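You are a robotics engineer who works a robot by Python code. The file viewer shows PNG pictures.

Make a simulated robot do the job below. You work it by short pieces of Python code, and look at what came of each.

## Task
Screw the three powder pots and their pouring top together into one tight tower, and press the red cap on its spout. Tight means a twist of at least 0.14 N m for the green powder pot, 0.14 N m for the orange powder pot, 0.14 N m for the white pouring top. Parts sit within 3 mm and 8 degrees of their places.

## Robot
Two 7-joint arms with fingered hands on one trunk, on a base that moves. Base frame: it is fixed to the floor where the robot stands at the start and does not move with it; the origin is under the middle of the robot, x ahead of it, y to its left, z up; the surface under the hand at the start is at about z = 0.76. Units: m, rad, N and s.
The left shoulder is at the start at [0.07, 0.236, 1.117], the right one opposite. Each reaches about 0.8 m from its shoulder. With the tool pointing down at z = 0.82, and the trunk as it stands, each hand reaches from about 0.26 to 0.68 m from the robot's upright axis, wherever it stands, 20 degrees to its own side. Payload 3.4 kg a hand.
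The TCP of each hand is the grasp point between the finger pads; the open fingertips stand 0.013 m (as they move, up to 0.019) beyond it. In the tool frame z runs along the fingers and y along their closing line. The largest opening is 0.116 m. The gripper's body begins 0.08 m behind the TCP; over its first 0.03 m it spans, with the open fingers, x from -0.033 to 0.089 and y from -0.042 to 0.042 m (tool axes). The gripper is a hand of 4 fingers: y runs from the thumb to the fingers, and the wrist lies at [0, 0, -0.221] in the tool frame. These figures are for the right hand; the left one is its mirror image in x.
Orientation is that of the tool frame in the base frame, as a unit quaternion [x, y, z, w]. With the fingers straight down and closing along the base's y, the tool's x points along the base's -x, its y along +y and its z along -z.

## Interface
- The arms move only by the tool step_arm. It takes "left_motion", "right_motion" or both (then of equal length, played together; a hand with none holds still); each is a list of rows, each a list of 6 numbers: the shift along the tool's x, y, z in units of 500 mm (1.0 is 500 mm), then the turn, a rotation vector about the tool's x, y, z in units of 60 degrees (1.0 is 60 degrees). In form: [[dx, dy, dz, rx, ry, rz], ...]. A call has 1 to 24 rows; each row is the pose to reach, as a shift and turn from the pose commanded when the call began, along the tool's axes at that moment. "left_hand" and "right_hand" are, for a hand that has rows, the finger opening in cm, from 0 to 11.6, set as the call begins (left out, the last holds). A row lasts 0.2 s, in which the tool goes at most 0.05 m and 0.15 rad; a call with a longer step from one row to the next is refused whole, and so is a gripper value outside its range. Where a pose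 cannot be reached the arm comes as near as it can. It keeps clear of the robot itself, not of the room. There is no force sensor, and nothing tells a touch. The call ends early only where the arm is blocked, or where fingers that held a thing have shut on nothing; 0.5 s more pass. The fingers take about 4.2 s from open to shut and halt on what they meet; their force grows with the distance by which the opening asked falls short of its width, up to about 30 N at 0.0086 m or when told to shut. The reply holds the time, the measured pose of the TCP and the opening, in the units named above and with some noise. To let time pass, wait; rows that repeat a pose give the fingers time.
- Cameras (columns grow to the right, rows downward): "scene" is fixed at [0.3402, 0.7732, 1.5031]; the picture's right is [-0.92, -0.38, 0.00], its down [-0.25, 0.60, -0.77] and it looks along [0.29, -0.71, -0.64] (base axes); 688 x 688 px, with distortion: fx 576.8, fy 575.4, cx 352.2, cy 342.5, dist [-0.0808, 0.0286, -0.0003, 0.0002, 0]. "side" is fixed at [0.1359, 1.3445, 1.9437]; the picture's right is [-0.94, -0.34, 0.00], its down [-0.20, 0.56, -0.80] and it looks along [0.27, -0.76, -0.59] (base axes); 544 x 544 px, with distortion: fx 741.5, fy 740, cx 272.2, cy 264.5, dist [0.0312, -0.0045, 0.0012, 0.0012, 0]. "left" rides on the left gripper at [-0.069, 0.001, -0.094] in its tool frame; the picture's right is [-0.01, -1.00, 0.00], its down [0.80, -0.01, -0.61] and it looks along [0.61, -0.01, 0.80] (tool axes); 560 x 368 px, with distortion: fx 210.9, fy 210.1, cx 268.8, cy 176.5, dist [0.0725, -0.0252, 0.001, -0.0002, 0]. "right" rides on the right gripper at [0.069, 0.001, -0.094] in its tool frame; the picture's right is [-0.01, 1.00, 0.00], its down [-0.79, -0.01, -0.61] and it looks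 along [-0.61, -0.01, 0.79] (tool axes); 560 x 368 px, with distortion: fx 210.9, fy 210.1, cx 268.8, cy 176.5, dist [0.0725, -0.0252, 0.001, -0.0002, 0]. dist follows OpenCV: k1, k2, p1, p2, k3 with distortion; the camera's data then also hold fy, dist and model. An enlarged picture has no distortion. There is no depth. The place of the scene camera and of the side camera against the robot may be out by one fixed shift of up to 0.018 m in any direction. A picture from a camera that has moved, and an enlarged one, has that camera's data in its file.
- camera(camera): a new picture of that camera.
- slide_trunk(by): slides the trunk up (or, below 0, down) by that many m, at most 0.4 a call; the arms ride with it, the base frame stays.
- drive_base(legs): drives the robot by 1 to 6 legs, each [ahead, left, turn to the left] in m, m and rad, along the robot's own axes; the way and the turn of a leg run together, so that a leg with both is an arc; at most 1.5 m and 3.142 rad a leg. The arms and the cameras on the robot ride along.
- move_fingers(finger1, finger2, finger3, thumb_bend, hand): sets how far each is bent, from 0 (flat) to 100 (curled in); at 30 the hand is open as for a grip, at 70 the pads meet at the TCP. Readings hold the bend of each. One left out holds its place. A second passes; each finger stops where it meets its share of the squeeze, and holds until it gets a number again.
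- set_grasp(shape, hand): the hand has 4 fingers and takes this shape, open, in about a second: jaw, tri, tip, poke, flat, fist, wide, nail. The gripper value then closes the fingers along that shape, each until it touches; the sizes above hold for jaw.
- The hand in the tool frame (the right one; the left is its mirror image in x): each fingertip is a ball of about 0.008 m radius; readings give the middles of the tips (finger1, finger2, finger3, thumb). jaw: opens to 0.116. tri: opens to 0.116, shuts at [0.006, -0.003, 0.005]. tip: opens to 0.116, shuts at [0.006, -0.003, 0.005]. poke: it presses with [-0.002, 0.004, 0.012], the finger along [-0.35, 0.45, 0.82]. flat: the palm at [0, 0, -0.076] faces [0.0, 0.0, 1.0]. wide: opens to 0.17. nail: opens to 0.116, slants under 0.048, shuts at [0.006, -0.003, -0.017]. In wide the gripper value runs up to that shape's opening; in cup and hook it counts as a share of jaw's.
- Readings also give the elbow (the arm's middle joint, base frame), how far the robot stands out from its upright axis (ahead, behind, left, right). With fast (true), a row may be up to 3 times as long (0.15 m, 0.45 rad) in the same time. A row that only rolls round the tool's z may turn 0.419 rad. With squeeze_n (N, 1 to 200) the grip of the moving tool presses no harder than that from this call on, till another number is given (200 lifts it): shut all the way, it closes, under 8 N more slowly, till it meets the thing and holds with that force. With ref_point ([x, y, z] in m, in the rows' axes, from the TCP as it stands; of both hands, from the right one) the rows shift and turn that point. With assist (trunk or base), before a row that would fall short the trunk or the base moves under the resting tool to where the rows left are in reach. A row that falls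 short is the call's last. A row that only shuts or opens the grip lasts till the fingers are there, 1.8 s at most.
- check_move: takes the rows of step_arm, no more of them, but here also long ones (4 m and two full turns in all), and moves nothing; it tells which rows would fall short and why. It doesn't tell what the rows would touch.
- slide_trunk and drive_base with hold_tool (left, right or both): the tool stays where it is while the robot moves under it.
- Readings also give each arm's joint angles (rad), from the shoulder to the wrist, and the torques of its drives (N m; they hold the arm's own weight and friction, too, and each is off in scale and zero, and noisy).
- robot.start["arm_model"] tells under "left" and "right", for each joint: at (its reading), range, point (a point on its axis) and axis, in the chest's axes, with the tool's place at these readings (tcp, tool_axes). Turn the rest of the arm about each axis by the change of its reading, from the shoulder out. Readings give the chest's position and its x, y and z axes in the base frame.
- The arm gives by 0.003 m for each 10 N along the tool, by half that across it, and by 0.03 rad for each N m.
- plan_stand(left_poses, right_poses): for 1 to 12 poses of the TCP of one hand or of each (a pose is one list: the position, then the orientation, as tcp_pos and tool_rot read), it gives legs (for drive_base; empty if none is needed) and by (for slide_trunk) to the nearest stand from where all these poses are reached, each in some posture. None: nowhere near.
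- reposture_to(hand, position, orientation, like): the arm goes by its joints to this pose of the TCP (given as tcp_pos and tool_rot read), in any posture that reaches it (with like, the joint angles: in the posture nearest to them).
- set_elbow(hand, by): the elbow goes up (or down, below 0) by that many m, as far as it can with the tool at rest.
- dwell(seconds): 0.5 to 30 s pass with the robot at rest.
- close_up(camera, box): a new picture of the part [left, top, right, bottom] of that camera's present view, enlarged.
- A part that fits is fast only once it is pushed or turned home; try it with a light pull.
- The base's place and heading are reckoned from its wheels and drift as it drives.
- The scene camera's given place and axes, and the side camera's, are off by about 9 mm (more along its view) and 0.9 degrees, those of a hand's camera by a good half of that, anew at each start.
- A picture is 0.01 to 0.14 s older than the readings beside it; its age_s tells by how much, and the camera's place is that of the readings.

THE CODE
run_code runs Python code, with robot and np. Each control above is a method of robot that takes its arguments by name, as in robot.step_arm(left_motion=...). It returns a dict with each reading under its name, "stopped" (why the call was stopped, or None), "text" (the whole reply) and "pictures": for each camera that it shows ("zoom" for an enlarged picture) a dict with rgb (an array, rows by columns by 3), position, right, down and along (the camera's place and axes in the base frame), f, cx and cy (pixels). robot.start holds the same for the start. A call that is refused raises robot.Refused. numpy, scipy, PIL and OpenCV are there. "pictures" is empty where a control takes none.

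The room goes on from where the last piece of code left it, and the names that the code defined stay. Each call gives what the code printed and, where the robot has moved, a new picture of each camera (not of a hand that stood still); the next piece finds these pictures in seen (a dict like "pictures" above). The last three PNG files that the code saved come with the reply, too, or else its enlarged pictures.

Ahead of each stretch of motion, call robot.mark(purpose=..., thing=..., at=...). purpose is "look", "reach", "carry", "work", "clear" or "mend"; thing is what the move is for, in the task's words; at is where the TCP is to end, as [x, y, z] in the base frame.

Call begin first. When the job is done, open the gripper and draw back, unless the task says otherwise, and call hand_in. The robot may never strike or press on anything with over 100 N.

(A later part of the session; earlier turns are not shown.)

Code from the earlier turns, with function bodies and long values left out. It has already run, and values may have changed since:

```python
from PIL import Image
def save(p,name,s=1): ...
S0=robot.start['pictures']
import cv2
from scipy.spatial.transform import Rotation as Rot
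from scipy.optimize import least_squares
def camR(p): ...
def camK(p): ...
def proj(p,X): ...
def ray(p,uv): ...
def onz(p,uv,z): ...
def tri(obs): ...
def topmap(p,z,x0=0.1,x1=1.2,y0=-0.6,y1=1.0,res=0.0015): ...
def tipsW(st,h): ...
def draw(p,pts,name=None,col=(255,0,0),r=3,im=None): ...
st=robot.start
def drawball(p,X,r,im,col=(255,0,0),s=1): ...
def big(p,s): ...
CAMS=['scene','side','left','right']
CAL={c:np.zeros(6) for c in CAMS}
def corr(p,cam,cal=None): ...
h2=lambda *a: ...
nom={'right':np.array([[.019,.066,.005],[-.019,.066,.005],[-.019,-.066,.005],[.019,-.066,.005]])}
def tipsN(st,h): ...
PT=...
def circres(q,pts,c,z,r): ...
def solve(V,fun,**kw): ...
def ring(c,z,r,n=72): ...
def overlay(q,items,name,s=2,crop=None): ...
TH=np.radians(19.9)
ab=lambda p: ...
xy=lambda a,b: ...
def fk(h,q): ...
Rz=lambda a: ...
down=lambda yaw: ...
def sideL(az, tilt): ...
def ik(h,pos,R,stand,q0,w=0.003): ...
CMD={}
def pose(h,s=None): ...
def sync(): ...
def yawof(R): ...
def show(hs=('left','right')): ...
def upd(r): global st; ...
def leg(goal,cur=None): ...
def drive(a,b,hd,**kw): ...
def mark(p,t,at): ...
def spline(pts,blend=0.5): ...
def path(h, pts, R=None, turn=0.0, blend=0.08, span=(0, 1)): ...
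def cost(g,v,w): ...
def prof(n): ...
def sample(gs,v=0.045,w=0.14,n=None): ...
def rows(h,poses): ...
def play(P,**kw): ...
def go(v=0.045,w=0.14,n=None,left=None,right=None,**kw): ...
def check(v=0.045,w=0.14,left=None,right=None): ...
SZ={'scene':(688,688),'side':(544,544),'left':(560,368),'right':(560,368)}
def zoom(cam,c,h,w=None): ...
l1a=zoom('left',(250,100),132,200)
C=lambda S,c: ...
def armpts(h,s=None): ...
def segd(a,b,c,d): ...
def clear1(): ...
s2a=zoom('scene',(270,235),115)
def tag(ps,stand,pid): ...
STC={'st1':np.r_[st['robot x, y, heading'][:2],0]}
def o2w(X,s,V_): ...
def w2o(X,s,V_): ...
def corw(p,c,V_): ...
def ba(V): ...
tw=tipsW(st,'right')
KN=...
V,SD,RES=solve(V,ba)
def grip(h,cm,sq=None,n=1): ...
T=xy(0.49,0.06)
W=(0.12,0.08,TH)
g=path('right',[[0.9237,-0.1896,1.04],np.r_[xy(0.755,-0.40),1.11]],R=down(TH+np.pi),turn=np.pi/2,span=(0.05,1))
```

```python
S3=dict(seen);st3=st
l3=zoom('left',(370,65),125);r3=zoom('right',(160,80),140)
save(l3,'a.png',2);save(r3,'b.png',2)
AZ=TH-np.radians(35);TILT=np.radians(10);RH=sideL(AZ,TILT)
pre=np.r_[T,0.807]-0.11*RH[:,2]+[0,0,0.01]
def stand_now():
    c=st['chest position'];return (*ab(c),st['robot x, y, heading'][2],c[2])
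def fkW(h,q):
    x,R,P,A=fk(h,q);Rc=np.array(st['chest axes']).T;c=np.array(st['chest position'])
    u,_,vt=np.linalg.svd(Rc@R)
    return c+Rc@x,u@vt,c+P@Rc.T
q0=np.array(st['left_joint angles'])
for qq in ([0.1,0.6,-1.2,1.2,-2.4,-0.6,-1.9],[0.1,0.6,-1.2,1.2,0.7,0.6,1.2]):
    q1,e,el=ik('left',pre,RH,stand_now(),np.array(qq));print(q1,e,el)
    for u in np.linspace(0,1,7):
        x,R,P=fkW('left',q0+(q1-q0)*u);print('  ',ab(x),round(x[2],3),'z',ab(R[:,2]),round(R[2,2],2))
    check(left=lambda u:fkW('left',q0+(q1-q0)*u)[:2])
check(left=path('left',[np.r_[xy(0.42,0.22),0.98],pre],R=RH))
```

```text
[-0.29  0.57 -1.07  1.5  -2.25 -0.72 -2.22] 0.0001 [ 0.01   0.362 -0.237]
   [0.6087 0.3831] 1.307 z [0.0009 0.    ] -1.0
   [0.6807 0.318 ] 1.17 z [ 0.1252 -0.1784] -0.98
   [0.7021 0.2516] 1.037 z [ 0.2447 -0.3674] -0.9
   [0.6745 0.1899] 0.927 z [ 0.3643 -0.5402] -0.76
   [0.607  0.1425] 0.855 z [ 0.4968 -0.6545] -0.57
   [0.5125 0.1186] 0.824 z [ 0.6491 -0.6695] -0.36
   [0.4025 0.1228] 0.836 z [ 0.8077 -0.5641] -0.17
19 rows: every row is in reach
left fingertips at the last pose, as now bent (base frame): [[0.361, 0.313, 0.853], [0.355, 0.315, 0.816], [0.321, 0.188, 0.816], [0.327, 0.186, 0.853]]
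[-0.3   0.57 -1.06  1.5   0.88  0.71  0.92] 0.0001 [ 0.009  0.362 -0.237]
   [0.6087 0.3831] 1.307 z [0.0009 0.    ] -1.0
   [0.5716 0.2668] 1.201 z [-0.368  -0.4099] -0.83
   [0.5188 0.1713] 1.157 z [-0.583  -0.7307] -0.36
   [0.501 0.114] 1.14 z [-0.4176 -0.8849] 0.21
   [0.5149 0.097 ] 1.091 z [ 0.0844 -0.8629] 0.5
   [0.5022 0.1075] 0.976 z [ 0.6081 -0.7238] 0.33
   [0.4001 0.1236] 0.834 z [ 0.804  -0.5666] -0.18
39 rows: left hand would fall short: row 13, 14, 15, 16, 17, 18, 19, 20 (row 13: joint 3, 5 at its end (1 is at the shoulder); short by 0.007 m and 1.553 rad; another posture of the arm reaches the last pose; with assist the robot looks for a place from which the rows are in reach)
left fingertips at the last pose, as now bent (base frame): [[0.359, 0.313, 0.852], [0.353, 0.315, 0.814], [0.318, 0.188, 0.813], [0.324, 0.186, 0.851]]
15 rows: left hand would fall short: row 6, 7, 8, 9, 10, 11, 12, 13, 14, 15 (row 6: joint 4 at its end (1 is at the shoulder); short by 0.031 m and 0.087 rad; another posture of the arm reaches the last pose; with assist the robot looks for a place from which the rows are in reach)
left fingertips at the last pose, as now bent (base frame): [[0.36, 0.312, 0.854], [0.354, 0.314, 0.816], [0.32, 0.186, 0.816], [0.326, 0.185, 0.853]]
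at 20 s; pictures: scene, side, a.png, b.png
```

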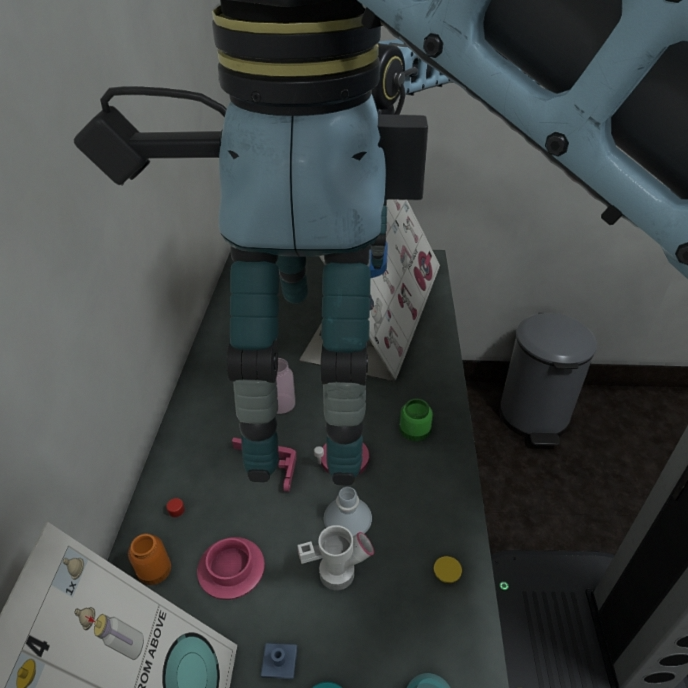

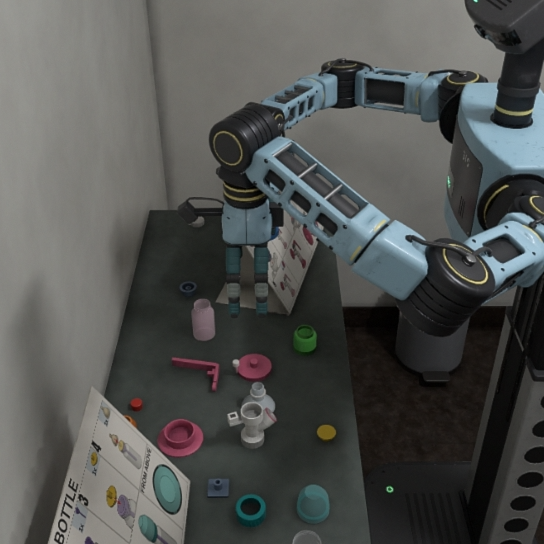

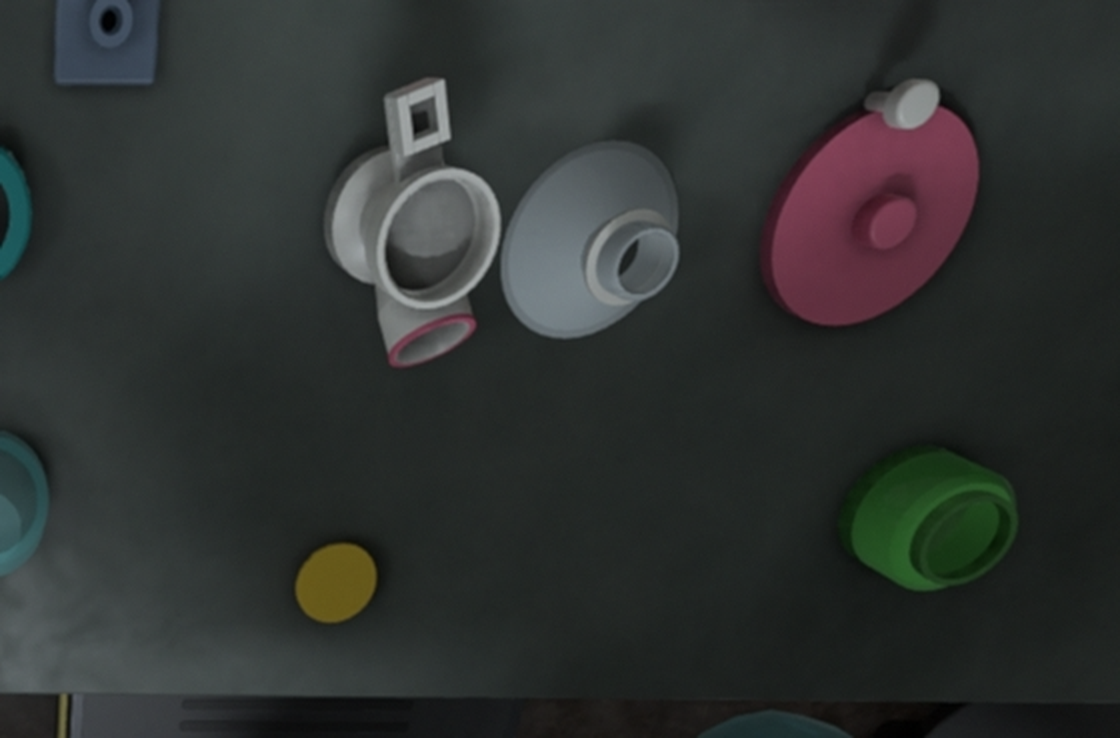

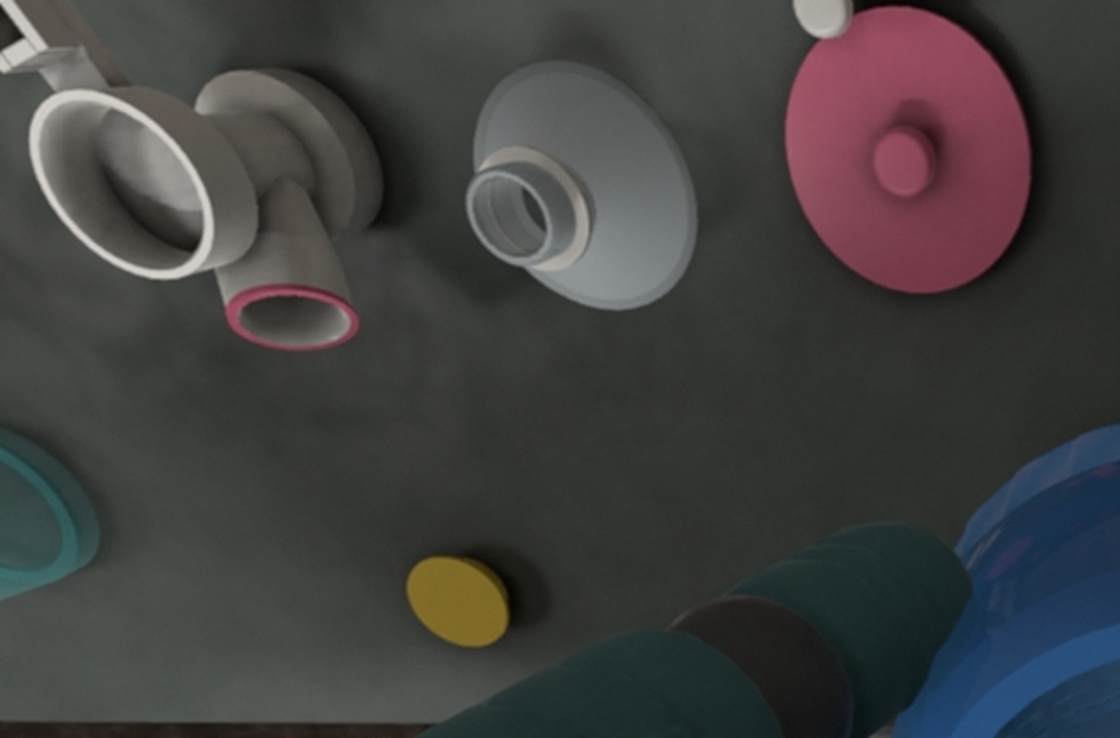

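```python
STC['st2']=np.r_[st['robot x, y, heading'][:2],0];V['st2']=np.zeros(3);V['pl3']=np.zeros(6);V['pr3']=np.zeros(6)
tag([l3],'st2','pl3');tag([r3],'st2','pr3')
for k,uv in dict(yellow=(336,583),pump=(438,237),pumppink=(432,341),funnel=(646,264),knob=(890,222),sq=(110,21)).items(): PT[k].append(('left',l3,h2(*uv),1.2))
for k,uv in dict(yellow=(457,601),pump=(122,184),pumppink=(293,317),funnel=(509,215),knob=(901,164)).items(): PT[k].append(('right',r3,h2(*uv),3 if k=='pump' else 1.2))
V,SD,RES=solve(V,ba)
for k in CAMS+['zt','st1','st2','green']: print(k,V[k],SD[k])
print({k:np.round(r,1) for k,r in RES.items() if abs(r).max()>1.5})
for c in CAMS: CAL[c]=V[c].copy()
ZT=V['zt'][0]
pre=np.r_[T,0.807]-0.12*RH[:,2]+[0,0,0.005]
gl=path('left',[np.r_[xy(0.57,0.33),1.02],np.r_[xy(0.41,0.19),0.90],pre],R=RH,span=(0.05,0.95),blend=0.15)
gr=path('right',[np.r_[T,0.93],np.r_[T,0.803]],R=down(TH+1.5*np.pi),turn=np.pi/2,span=(0,0.9))
check(left=gl,right=gr)
P=sample({'left':gl,'right':gr})
for (pl,Rl),(pr,Rr) in zip(P['left'],P['right']): print(ab(pl),round(pl[2],3),ab(pr),round(pr[2],3),round(segd(pl,pl-0.22*Rl[:,2],pr,pr-0.22*Rr[:,2]),3))
```

```text
scene [ 0.0063  0.0043  0.0002 -0.0073  0.0027  0.0011] [0.0014 0.0012 0.0021 0.0014 0.0017 0.002 ]
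side [ 0.0136  0.001  -0.0017  0.0015  0.0018 -0.0048] [0.0026 0.0025 0.004  0.0015 0.0016 0.0019]
left [ 0.0004 -0.001   0.0005  0.0069  0.0092 -0.0027] [0.0005 0.0005 0.0006 0.0023 0.0019 0.0018]
right [-0.0053  0.005   0.0045 -0.0004  0.0048  0.0047] [0.0005 0.0005 0.0005 0.0021 0.0021 0.0018]
zt [0.7609] [0.0008]
st1 [-0.      0.0007  0.0063] [0.0012 0.0015 0.0022]
st2 [-0.0034 -0.0016  0.0075] [0.0014 0.0018 0.0032]
green [0.4885 0.1239] [0.0005 0.0006]
{'prleft': array([ 0.1, -0.2,  0.1,  1.1,  1.5, -0.4]), 'sq': array([ 0.5, -0.4,  0.8,  0.5, -2.1, -0.3,  0.7, -0.7,  0.9,  0. ])}
16 rows: left hand would fall short: row 9 (row 9: joint 5 at its end (1 is at the shoulder); short by 0.02 m and 0.052 rad; another posture of the arm reaches the last pose; with assist the robot looks for a place from which the rows are in reach)
left fingertips at the last pose, as now bent (base frame): [[0.351, 0.315, 0.85], [0.345, 0.316, 0.813], [0.31, 0.189, 0.813], [0.316, 0.187, 0.85]]
right fingertips at the last pose, as now bent (base frame): [[0.46, 0.251, 0.799], [0.476, 0.216, 0.799], [0.419, 0.196, 0.799], [0.409, 0.232, 0.799]]
[0.6088 0.3804] 1.289 [ 0.5893 -0.059 ] 1.102 0.44
[0.604  0.3741] 1.255 [ 0.581  -0.0491] 1.087 0.424
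[0.5981 0.3664] 1.214 [ 0.5706 -0.0367] 1.069 0.404
[0.5921 0.3586] 1.173 [ 0.5602 -0.0242] 1.051 0.384
[0.586  0.3508] 1.131 [ 0.5499 -0.0118] 1.034 0.365
[0.5771 0.3407] 1.091 [0.5395 0.0007] 1.016 0.342
[0.5634 0.3269] 1.053 [0.5291 0.0131] 0.998 0.316
[0.5451 0.3095] 1.019 [0.5189 0.0253] 0.979 0.285
[0.5226 0.2889] 0.99 [0.5099 0.0361] 0.96 0.253
[0.4967 0.2659] 0.965 [0.5024 0.0451] 0.939 0.221
[0.469  0.2416] 0.944 [0.4966 0.052 ] 0.916 0.192
[0.4434 0.2162] 0.922 [0.4927 0.0568] 0.893 0.167
[0.4223 0.1895] 0.896 [0.4905 0.0594] 0.869 0.147
[0.406  0.1618] 0.869 [0.49 0.06] 0.845 0.132
[0.3967 0.1391] 0.845 [0.49 0.06] 0.818 0.122
[0.3932 0.1278] 0.833 [0.49 0.06] 0.803 0.118
at 20 s; pictures: scene, side
```

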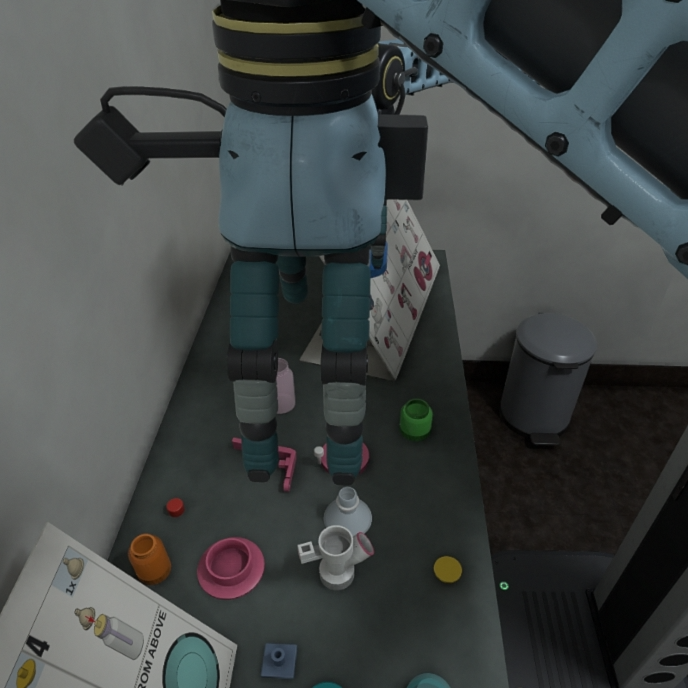

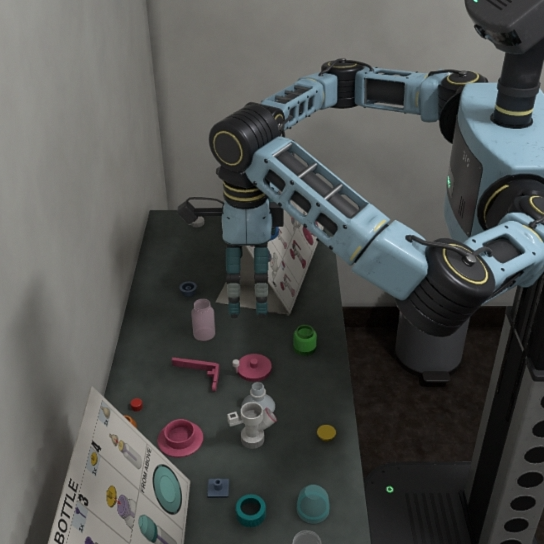

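```python
q1,e,el=ik('left',pre,RH,stand_now(),np.array([0.1,0.6,-1.2,1.2,-2.4,-0.6,-1.9]))
def jpath(h,q0,q1,goal,bump=0):
    f=lambda u:fkW(h,q0+(q1-q0)*u+np.array(bump)*np.sin(np.pi*u))[:2]
    (a,Ra),(b,Rb)=f(0),f(1);d0=CMD[h][0]-a;d1=goal[0]-b
    r0=Rot.from_matrix(CMD[h][1]@Ra.T).as_rotvec();r1=Rot.from_matrix(goal[1]@Rb.T).as_rotvec()
    def g(u):
        x,R=f(u);return x+d0+(d1-d0)*u,Rot.from_rotvec(r0+(r1-r0)*u).as_matrix()@R
    return g
gl=jpath('left',q0,q1,(pre,RH),[-0.35,0.25,0,0.4,0,0,0])
check(left=gl,right=gr)
P=sample({'left':gl,'right':gr})
for (pl,Rl),(pr,Rr) in zip(P['left'],P['right']): print(ab(pl),round(pl[2],3),ab(pr),round(pr[2],3),round(segd(pl,pl-0.22*Rl[:,2],pr,pr-0.22*Rr[:,2]),3),np.round((pl+nom['left']@Rl.T)[:,2].min(),3))
```

```text
22 rows: every row is in reach
left fingertips at the last pose, as now bent (base frame): [[0.351, 0.315, 0.85], [0.345, 0.316, 0.813], [0.31, 0.189, 0.813], [0.316, 0.187, 0.85]]
right fingertips at the last pose, as now bent (base frame): [[0.46, 0.251, 0.799], [0.476, 0.216, 0.799], [0.419, 0.196, 0.799], [0.409, 0.232, 0.799]]
[0.6154 0.3798] 1.288 [ 0.5905 -0.0605] 1.104 0.441 1.283
[0.6218 0.3722] 1.255 [ 0.5847 -0.0535] 1.094 0.428 1.248
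[0.626  0.3621] 1.212 [ 0.5773 -0.0447] 1.081 0.41 1.204
[0.6258 0.3512] 1.17 [ 0.57   -0.0359] 1.068 0.391 1.159
[0.6214 0.3394] 1.128 [ 0.5627 -0.0271] 1.056 0.371 1.115
[0.613  0.3265] 1.087 [ 0.5554 -0.0184] 1.043 0.35 1.071
[0.6006 0.3124] 1.048 [ 0.548  -0.0096] 1.03 0.326 1.029
[0.5846 0.2969] 1.01 [ 0.5407 -0.0008] 1.018 0.301 0.987
[0.5654 0.2798] 0.974 [0.5334 0.008 ] 1.005 0.275 0.948
[0.5433 0.261 ] 0.942 [0.5261 0.0168] 0.992 0.25 0.912
[0.5188 0.24  ] 0.912 [0.5189 0.0253] 0.979 0.225 0.878
[0.4929 0.2164] 0.886 [0.5124 0.0331] 0.966 0.201 0.848
[0.4671 0.1904] 0.863 [0.5066 0.0401] 0.951 0.179 0.822
[0.4476 0.1672] 0.848 [0.5016 0.046 ] 0.936 0.159 0.805
[0.4351 0.1491] 0.839 [0.4975 0.0509] 0.92 0.142 0.796
[0.4277 0.1362] 0.833 [0.4943 0.0548] 0.904 0.127 0.792
[0.4231 0.128 ] 0.83 [0.492  0.0576] 0.887 0.114 0.791
[0.4194 0.1237] 0.828 [0.4906 0.0593] 0.87 0.105 0.793
[0.4146 0.1226] 0.828 [0.4901 0.0599] 0.853 0.101 0.797
[0.4072 0.1239] 0.829 [0.49 0.06] 0.835 0.105 0.803
[0.3986 0.1263] 0.831 [0.49 0.06] 0.814 0.113 0.81
[0.3932 0.1278] 0.833 [0.49 0.06] 0.803 0.118 0.813
at 20 s; pictures: scene, side
```

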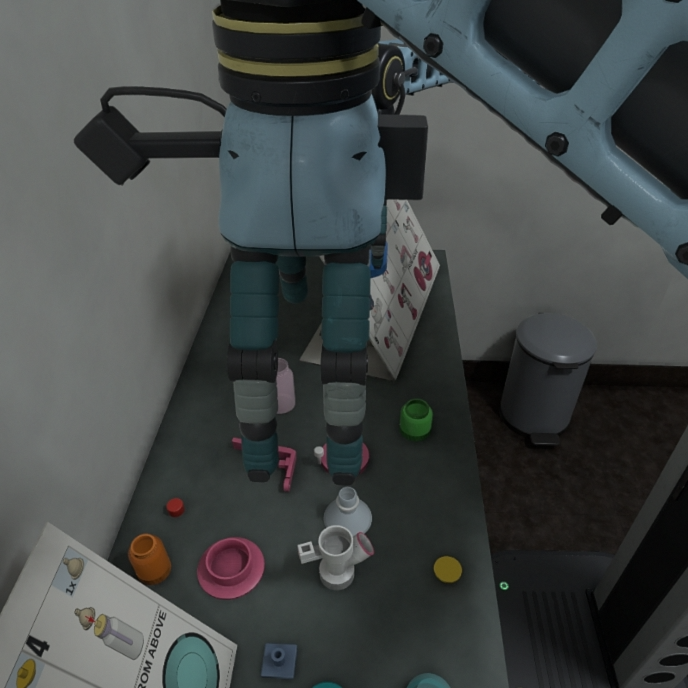

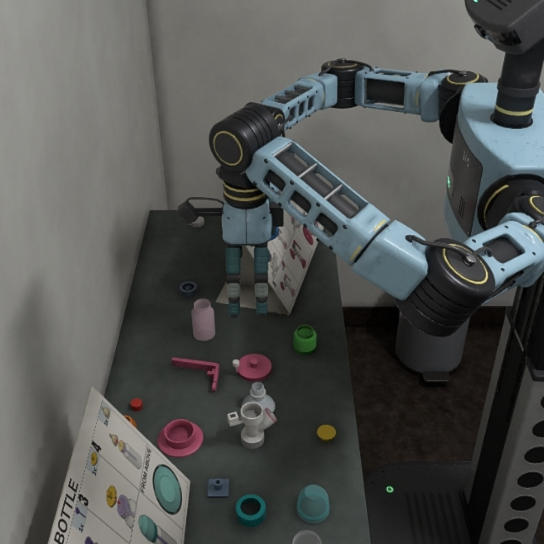

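```python
pre=pre+[0,0,0.02]
q1,e,el=ik('left',pre,RH,stand_now(),q1)
gl=jpath('left',q0,q1,(pre,RH),[-0.35,0.25,0,0.42,0,0,0])
P=sample({'left':gl,'right':gr})
t=robot.check_move(**{h+'_motion':rows(h,P[h]) for h in P})['text'];print(t)
if t.startswith('every'):
    play(P);show()
a=zoom('scene',proj(C(S0,'scene'),np.r_[T,0.80])[0],115)
```

```text
every row is in reach
left fingertips at the last pose, as now bent (base frame): [[0.351, 0.315, 0.87], [0.345, 0.316, 0.833], [0.31, 0.189, 0.833], [0.316, 0.187, 0.87]]
right fingertips at the last pose, as now bent (base frame): [[0.46, 0.251, 0.799], [0.476, 0.216, 0.799], [0.419, 0.196, 0.799], [0.409, 0.232, 0.799]]
t 25.1 stopped None base [0.0875, 0.1156, 0.346] chest [0.0897, 0.1188, 1.3288]
left [0.3254 0.255  0.8522] err [-0.8  1.  -0.6] roterr [ 0.0026 -0.0005  0.0012] w 0.1158 [30.0, 30.0, 30.0, 30.0] 
   q [-0.478, 0.539, -0.85, 1.599, -2.48, -0.613, -2.124] tq [-0.41, 0.41, 0.01, 5.01, -0.45, -0.74, 0.16] elbow [-0.0575, 0.4478, 1.1043]
right [0.4387 0.2255 0.8041] err [-1.6  2.3  1.1] roterr [-0.0033  0.0023  0.0025] w 0.0417 [56.0, 55.0, 55.0, 56.0] 
   q [1.014, 0.236, -1.888, 1.41, -2.096, 1.094, -1.751] tq [9.56, -2.14, 4.7, 2.23, 0.02, -0.11, 0.03] elbow [0.4585, -0.0369, 1.1787]
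at 25 s; pictures: scene, right, left, side, 058_zoom.png
```

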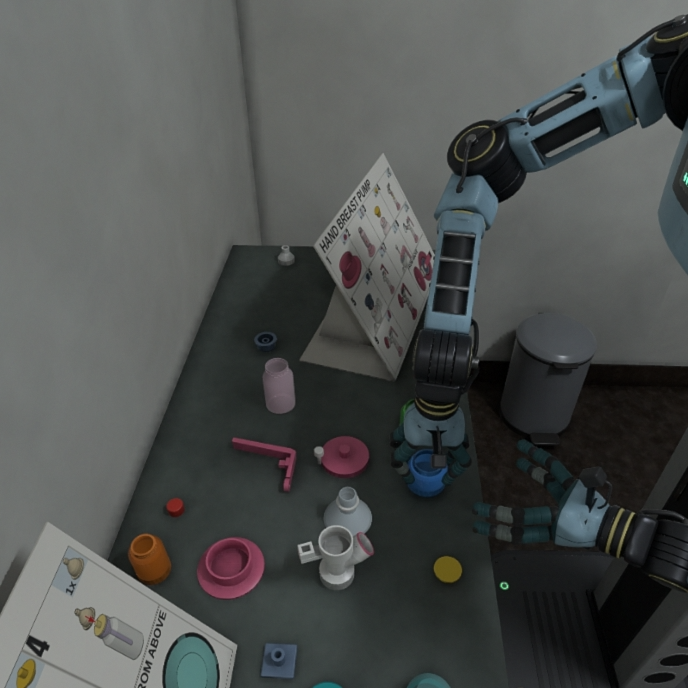

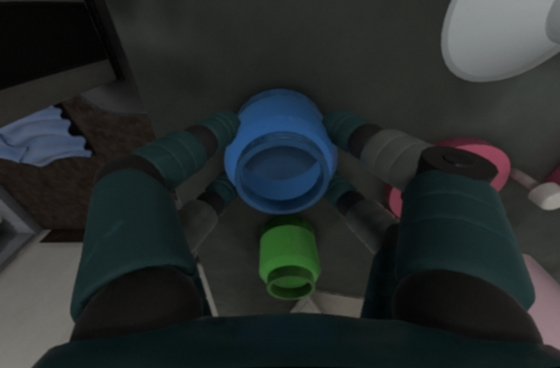

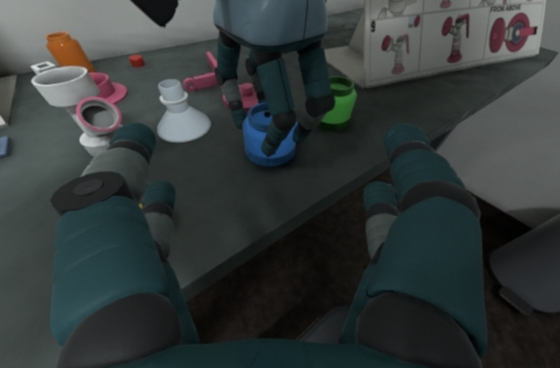

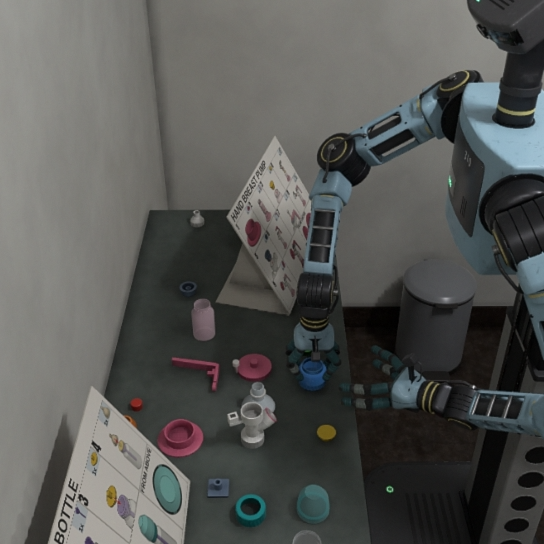

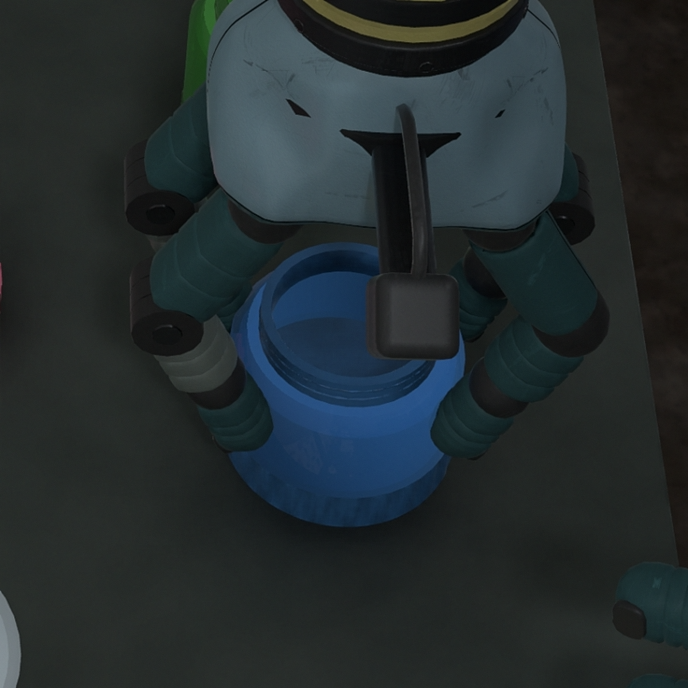

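```python
from scipy.spatial import ConvexHull
from scipy.ndimage import map_coordinates,gaussian_filter
PF={'green':[(0,.0264),(.0115,.0264),(.0418,.0263),(.046,.0222),(.046,.0195),(.054,.0195)],
'blue':[(0,.0303),(.0115,.0303),(.0355,.030),(.0396,.026),(.0396,.0232),(.0476,.0232)],
'orange':[(0,.0228),(.0115,.0228),(.052,.0226),(.0563,.0185),(.0563,.016),(.0643,.016)],
'white':[(0,.0195),(.0115,.0195),(.027,.009),(.0383,.009)],'cap':[(0,.0121),(.0136,.0121)]}
HUE={'green':112,'blue':213,'orange':27,'cap':2}
def ring3(pos,ax,h,r,n=96):
    ax=np.array(ax,float);ax=ax/np.linalg.norm(ax);u=np.cross([0,1,0],ax);u/=np.linalg.norm(u);v=np.cross(ax,u)
    a=np.linspace(0,2*np.pi,n,endpoint=False)
    return np.array(pos)+ax*h+r*(np.outer(np.cos(a),u)+np.outer(np.sin(a),v))
def hulls(q,k,pos,ax):
    c=[proj(q,ring3(pos,ax,h,r)) for h,r in PF[k]]
    return [ConvexHull(np.r_[c[i],c[i+1]]) for i in range(len(c)-1)]
def silsd(H,pts): return np.min([(pts@h.equations[:,:2].T+h.equations[:,2]).max(1) for h in H],0)
def maskof(p,k):
    hsv=cv2.cvtColor(cv2.GaussianBlur(p['rgb'].astype(np.float32)/255,(0,0),0.8),cv2.COLOR_RGB2HSV)
    d=abs((hsv[...,0]-HUE[k]+180)%360-180)
    return (d<{'green':25,'blue':12,'orange':12,'cap':12}[k])&(hsv[...,1]>0.42)
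def bound(p,k):
    m=cv2.morphologyEx(maskof(p,k).astype('uint8'),cv2.MORPH_OPEN,np.ones((3,3)))
    cs,_=cv2.findContours(m,cv2.RETR_EXTERNAL,cv2.CHAIN_APPROX_NONE)
    P=np.concatenate([c[:,0] for c in cs if len(c)>40]).astype(float);H,Wd=m.shape
    P=P[(P[:,0]>2)&(P[:,1]>2)&(P[:,0]<Wd-3)&(P[:,1]<H-3)]
    return P[::max(1,len(P)//400)]
def fit(k,qs,pos,free='xyz',ax=(0,0),pts=None,dil=1.0,verbose=True):
    B=pts or [bound(q,k) for q in qs];x0=np.r_[pos,ax];idx=['xyzuv'.index(c) for c in free];n=len(idx)
    def un(x):
        y=x0.copy();y[idx]=x[:n]*0.001*np.where(np.array(idx)>2,20,1)+x0[idx];return y
    def f(x):
        y=un(x);return np.concatenate([silsd(hulls(q,k,y[:3],[y[3],y[4],1]),b)-x[n+i] for i,(q,b) in enumerate(zip(qs,B))]+[np.repeat(x[n:]/dil,30)*0.5])
    x=np.zeros(n+len(qs))
    for sc in(12,4,1.2): x=least_squares(f,x,loss='cauchy',f_scale=sc,diff_step=None,x_scale=1.0,max_nfev=25,jac='2-point').x
    y=un(x);r=f(x)[:-30*len(qs)]
    if verbose: print(k,'fit',y,'dil',x[n:],'inl',round((abs(r)<1.5).mean(),2))
    return y
def showfit(qs,items,name='fit.png',s=1):
    ims=[]
    for q in qs:
        im=big(q,s);im=np.clip(255*(im/255.)**0.7,0,255).astype('uint8')
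        for k,y in items:
            ax=[y[3],y[4],1] if len(y)>3 else [0,0,1]
            H=hulls(q,k,y[:3],ax);Pt=[]
            for h in H:
                v=h.points[h.vertices];w=np.roll(v,1,0)
                Pt+=[v]+[(v+(w-v)*t)[np.linalg.norm(w-v,axis=1)>25] for t in(.2,.4,.6,.8)]
            Pt=np.concatenate(Pt);Pt=Pt[silsd(H,Pt)>-0.05]
            for uv in (np.r_[Pt,proj(q,ring3(y[:3],ax,*PF[k][-1],48))]+0.5)*s-0.5:
                if abs(uv).max()<1e4: cv2.circle(im,(int(round(uv[0])),int(round(uv[1]))),0 if s==1 else 1,(255,255,0),-1)
        ims.append(im)
    Hh=max(i.shape[0] for i in ims)
    Image.fromarray(np.concatenate([np.pad(i,((0,Hh-i.shape[0]),(0,0),(0,0))) for i in ims],1)).save(name)
CUR='st2'
def look(cam,X,size):
    # enlarged picture about X (odometry frame), corrected camera in that frame
    def cq(p):
        q=corr(p,cam)
        if cam in('scene','side'):
            q['position']=w2o(q['position'],CUR,V);q['right'],q['down'],q['along']=camR(q)@Rz(V[CUR][2])
        q['raw']=p;return q
    q=cq(robot.camera(camera=cam)['pictures'][cam])
    d=(np.array(X)-q['position'])@q['along']
    return cq(zoom(cam,proj(q,X)[0],max(SZ[cam][1]/6,size*q['f']/d)))
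p0=pose('right')[0]-[0,0,0.034]
qs=[look(c,p0+[0,0,0.024],0.1) for c in('scene','left','right')]
y=fit('blue',qs[2:],p0);y=fit('blue',qs[1:2],p0);y=fit('blue',qs[:2],p0);y=fit('blue',qs,p0,'xyzuv');print(pose('right')[0])
showfit(qs,[('blue',y)])
```

```text
blue fit [0.4424 0.223  0.7708 0.     0.    ] dil [-0.7908] inl 0.71
blue fit [0.4384 0.2243 0.7701 0.     0.    ] dil [-0.8425] inl 0.39
blue fit [0.4437 0.2228 0.7662 0.     0.    ] dil [-0.3108  2.4638] inl 0.37
blue fit [ 0.4431  0.2209  0.7667  0.0111 -0.0073] dil [-2.8094  8.2328  3.8488] inl 0.42
[0.4387 0.2255 0.8041]
at 25 s; pictures: fit.png
```

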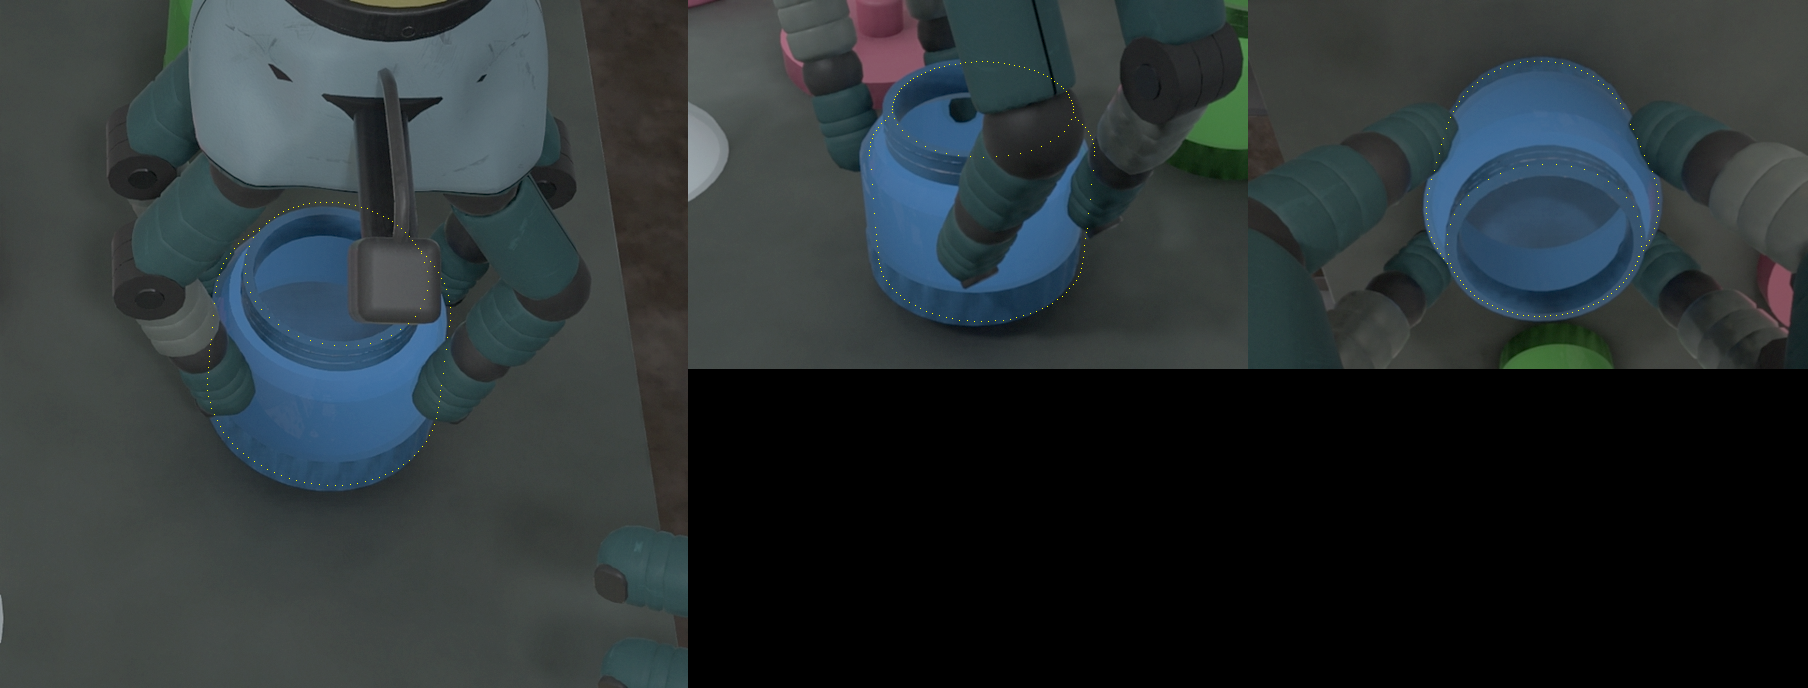

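```python
MNT={}
for h in('left','right'):
    L=[(pose(h,s),S[h]) for s,S in[(robot.start,S0)]]
    (p,R),pic=L[0];MNT[h]=(R.T@(pic['position']-p),camR(pic)@R)
def live(h,n=6):
    ps=[];Rs=[]
    for i in range(n):
        pic=robot.camera(camera=h)['pictures'][h];R=camR(pic).T@MNT[h][1];Rs.append(R);ps.append(pic['position']-R@MNT[h][0])
    live.sd=np.std(ps,0)
    return np.mean(ps,0),Rot.from_matrix(np.array(Rs)).mean().as_matrix()
def lerr(h):
    p,R=live(h);print(h,'live',p,'err',np.round((p-CMD[h][0])*1e3,1),Rot.from_matrix(R@CMD[h][1].T).as_rotvec(),'sd',live.sd);return p,R
print(MNT);lerr('right');lerr('left')
G=w2o(np.r_[V['green'],ZT],CUR,V);print(G)
yg=fit('green',[look('right',G+[0,0,0.027],0.1)],G,'xy')
go(right=path('right',[np.r_[T,0.7925]]),v=0.006);show(['right'])
mark('clear','blue powder pot',np.r_[T,0.84])
grip('right',7.2);show(['right'])
mark('reach','green powder pot',np.r_[G[:2],0.797])
YG=TH+np.radians(315)
if st['right_gripper_width']>0.06:
    go(right=path('right',[np.r_[T,0.87],np.r_[G[:2],0.87],np.r_[G[:2],0.845]],R=down(YG),turn=np.radians(45),blend=0.03,span=(0.25,1)),v=0.035);show(['right'])
```

```text
{'left': (array([-0.0692,  0.0001, -0.0931]), array([[-0.008 , -1.    , -0.0015],
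       [ 0.7937, -0.0054, -0.6082],
       [ 0.6081, -0.0061,  0.7938]])), 'right': (array([ 0.0687,  0.0011, -0.0946]), array([[-0.0103,  1.    , -0.0001],
       [-0.7949, -0.0083, -0.6067],
       [-0.6067, -0.0061,  0.795 ]]))}
right live [0.4411 0.2249 0.8045] err [0.8 1.7 1.5] [-0.0021  0.0019  0.0032] sd [0. 0. 0.]
left live [0.3248 0.2555 0.852 ] err [-1.4  1.5 -0.9] [ 0.0015 -0.0029  0.0001] sd [0. 0. 0.]
[0.492  0.1225 0.7609]
green fit [0.4912 0.1206 0.7609 0.     0.    ] dil [-1.8386] inl 0.71
t 26.2 stopped None base [0.0875, 0.1156, 0.346] chest [0.0875, 0.1196, 1.3292]
right [0.44   0.2252 0.7949] err [-0.3  2.   2.4] roterr [-0.0028 -0.0005  0.0025] w 0.0418 [57.0, 55.0, 55.0, 56.0] 
   q [0.997, 0.223, -1.895, 1.375, -2.101, 1.075, -1.761] tq [9.14, -1.77, 4.15, 0.64, -0.12, -0.11, -0.05] elbow [0.4568, -0.035, 1.1732]
t 27.4 stopped None base [0.0875, 0.1156, 0.346] chest [0.0881, 0.1195, 1.3299]
right [0.4399 0.2243 0.7927] err [-0.4  1.1  0.2] roterr [-0.0028 -0.0005  0.0025] w 0.0718 [45.0, 45.0, 45.0, 45.0] 
   q [0.995, 0.222, -1.895, 1.37, -2.1, 1.072, -1.763] tq [9.74, -2.63, 4.73, 1.48, 0.1, -0.1, 0.0] elbow [0.4559, -0.037, 1.1719]
t 29.7 stopped None base [0.0875, 0.1156, 0.346] chest [0.0884, 0.119, 1.3299]
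right [0.4919 0.1222 0.846 ] err [-0.1 -0.3  1. ] roterr [ 0.0011 -0.0043  0.0025] w 0.0706 [45.0, 45.0, 45.0, 46.0] 
   q [1.227, 0.604, -2.009, 1.731, -2.018, 1.023, -2.611] tq [9.58, -1.03, 4.83, 1.31, 0.15, -0.14, -0.04] elbow [0.4887, -0.1327, 1.2385]
at 30 s; pictures: scene, right, side, 079_zoom.png
```

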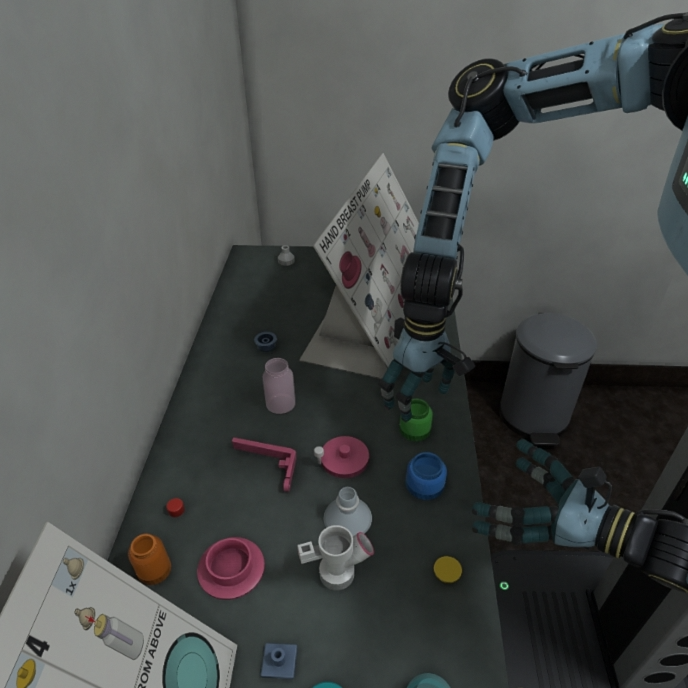

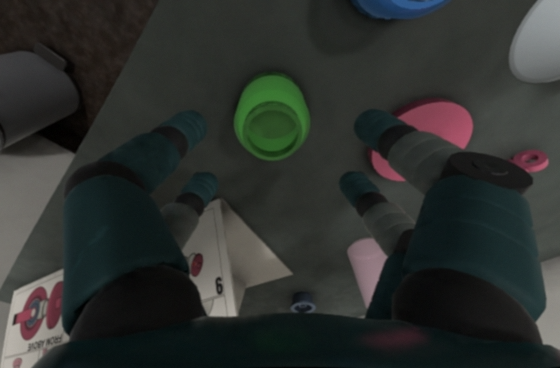

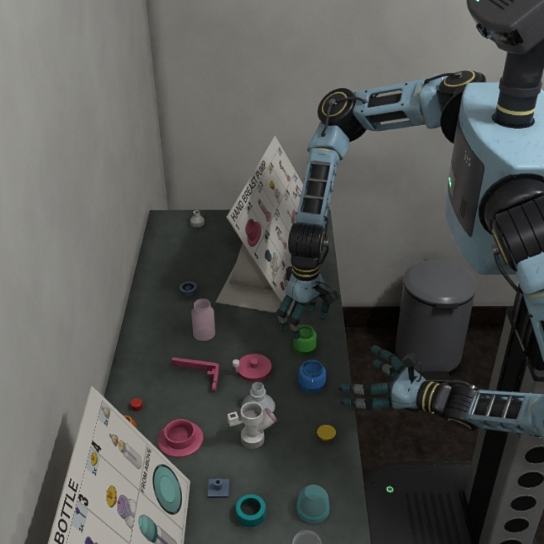

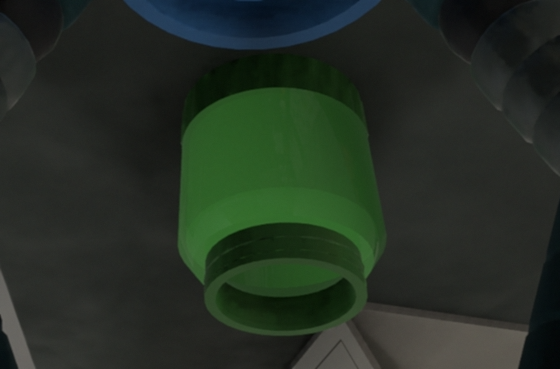

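```python
B=np.r_[0.441,0.224,ZT]
qb=[look(c,B+[0,0,0.024],0.09) for c in('scene','left')]
qg=[look(c,G+[0,0,0.027],0.09) for c in('left','right')]
yb=[fit('blue',[q],B,'xy') for q in qb];yg=[fit('green',[q],G,'xy') for q in qg]
fit('blue',qb[1:],B);fit('green',qg[1:],G);fit('green',qg,G)
showfit(qb[:1],[('blue',yb[0])],'a.png');showfit(qb[1:],[('blue',yb[1])],'b.png',2);showfit(qg,[('green',yg[1])],'c.png')
```

```text
blue fit [0.4436 0.2244 0.7609 0.     0.    ] dil [-0.545] inl 0.92
blue fit [0.4398 0.2231 0.7609 0.     0.    ] dil [0.0786] inl 0.88
green fit [0.4875 0.1215 0.7609 0.     0.    ] dil [-2.1054] inl 0.58
green fit [0.4914 0.1186 0.7609 0.     0.    ] dil [-0.5106] inl 0.6
blue fit [0.4378 0.2237 0.7625 0.     0.    ] dil [-1.3835] inl 0.89
green fit [0.4919 0.1184 0.7596 0.     0.    ] dil [0.4916] inl 0.6
green fit [0.4927 0.1181 0.7575 0.     0.    ] dil [0.6852 2.1336] inl 0.6
at 30 s; pictures: a.png, b.png, c.png
```

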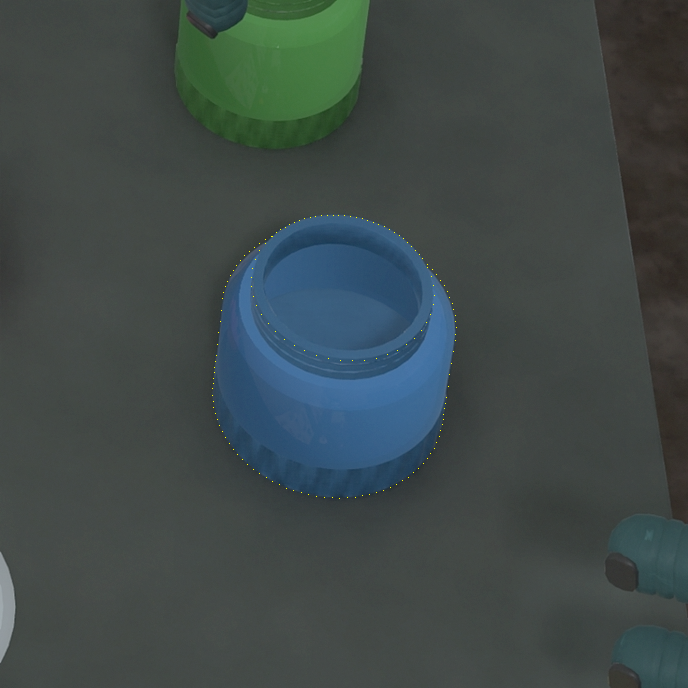

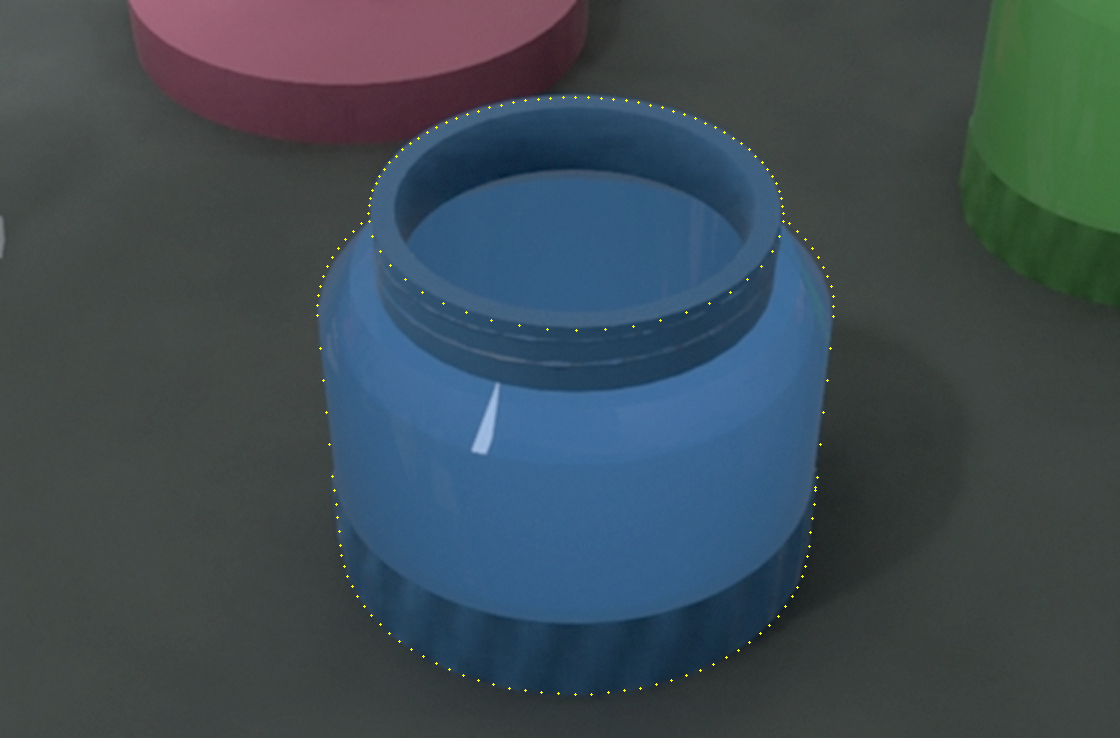

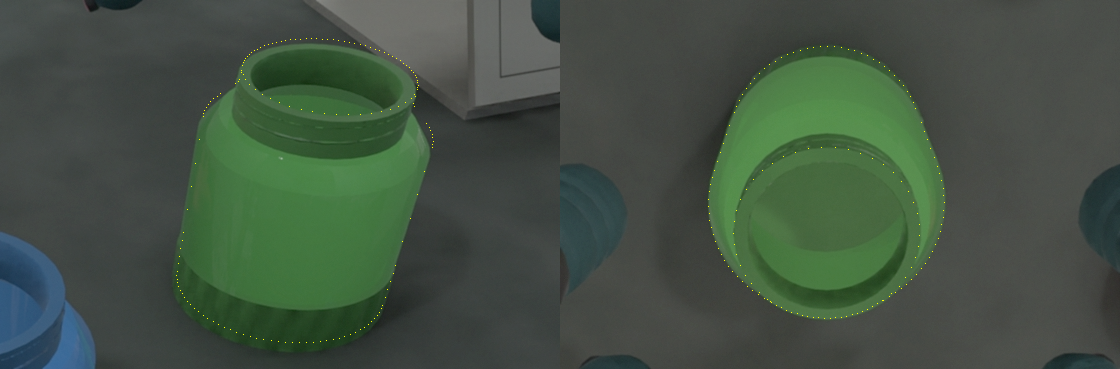

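```python
def maskof(p,k):
    hsv=cv2.cvtColor(cv2.GaussianBlur(p['rgb'].astype(np.float32)/255,(0,0),0.8),cv2.COLOR_RGB2HSV)
    d=abs((hsv[...,0]-HUE[k]+180)%360-180)
    return (d<{'green':25,'blue':12,'orange':12,'cap':12}[k])&(hsv[...,1]>{'green':.3}.get(k,.4))
Bl=np.array([0.4397,0.2231,ZT])
HOLD=Bl+[0,0,0.025]-RH@np.array([0.019,0,0.0035])
offL=np.array([-0.001,0.0012,-0.0007])
gl=path('left',[HOLD-offL-0.05*RH[:,2]+[0,0,0.003],HOLD-offL],R=RH)
gr=path('right',[[0.4914,0.1198,0.83],[0.4914,0.1198,0.7945]])
check(left=gl,right=gr)
go(left=gl,right=gr,v=0.022,right_hand=6.2);show()
if not st['stopped']:
    grip('right',0,14);show(['right']);print(st['right_fingertips'])
qb=[look(c,B+[0,0,0.024],0.17) for c in('scene','left')]
yb=[fit('blue',[q],B,'xy') for q in qb];fit('blue',qb[1:],B);print(tipsW(st,'left'))
showfit(qb,[('blue',yb[1])])
```

```text
5 rows: every row is in reach
left fingertips at the last pose, as now bent (base frame): [[0.465, 0.283, 0.824], [0.459, 0.284, 0.786], [0.425, 0.157, 0.786], [0.431, 0.155, 0.824]]
right fingertips at the last pose, as now bent (base frame): [[0.493, 0.168, 0.791], [0.527, 0.152, 0.79], [0.49, 0.072, 0.79], [0.455, 0.089, 0.791]]
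t 32.2 stopped None base [0.0875, 0.1156, 0.346] chest [0.0897, 0.1178, 1.3281]
left [0.4408 0.2217 0.8053] err [ 0.2 -0.2 -0.6] roterr [ 0.0009 -0.0003 -0.0029] w 0.1158 [30.0, 30.0, 30.0, 30.0] 
   q [-0.099, 0.248, -0.977, 1.152, -2.435, -0.593, -2.061] tq [2.57, -1.5, 0.49, 4.9, -0.31, -0.8, 0.17] elbow [0.0492, 0.4015, 1.058]
right [0.4917 0.1206 0.7957] err [0.3 0.8 1.2] roterr [ 0.002  -0.0004  0.0005] w 0.0606 [49.0, 49.0, 49.0, 49.0] 
   q [1.124, 0.532, -2.033, 1.567, -2.054, 0.927, -2.637] tq [9.93, -0.75, 4.72, 1.43, 0.1, -0.04, 0.01] elbow [0.4804, -0.1178, 1.2107]
t 33.8 stopped None base [0.0875, 0.1156, 0.346] chest [0.0897, 0.1178, 1.3281]
right [0.4918 0.1205 0.7957] err [0.4 0.7 1.2] roterr [ 0.0015 -0.0024  0.0005] w 0.0359 [57.0, 58.0, 58.0, 58.0] 
   q [1.124, 0.532, -2.033, 1.567, -2.054, 0.927, -2.637] tq [9.44, -1.04, 4.31, 1.44, 0.15, -0.03, -0.03] elbow [0.4804, -0.1178, 1.2107]
[[0.0186, 0.0258, 0.0047], [-0.0189, 0.025, 0.0031], [-0.0191, -0.0244, 0.0038], [0.0195, -0.025, 0.0036]]
blue fit [0.4435 0.2243 0.7609 0.     0.    ] dil [-0.0981] inl 0.5
blue fit [0.4387 0.2237 0.7609 0.     0.    ] dil [-0.1448] inl 0.93
blue fit [0.4394 0.2235 0.7599 0.     0.    ] dil [0.5761] inl 0.94
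[[0.4665 0.2834 0.8236]
 [0.4597 0.2851 0.7853]
 [0.425  0.1577 0.7859]
 [0.4308 0.1563 0.8234]]
at 34 s; pictures: scene, right, left, side, fit.png
```

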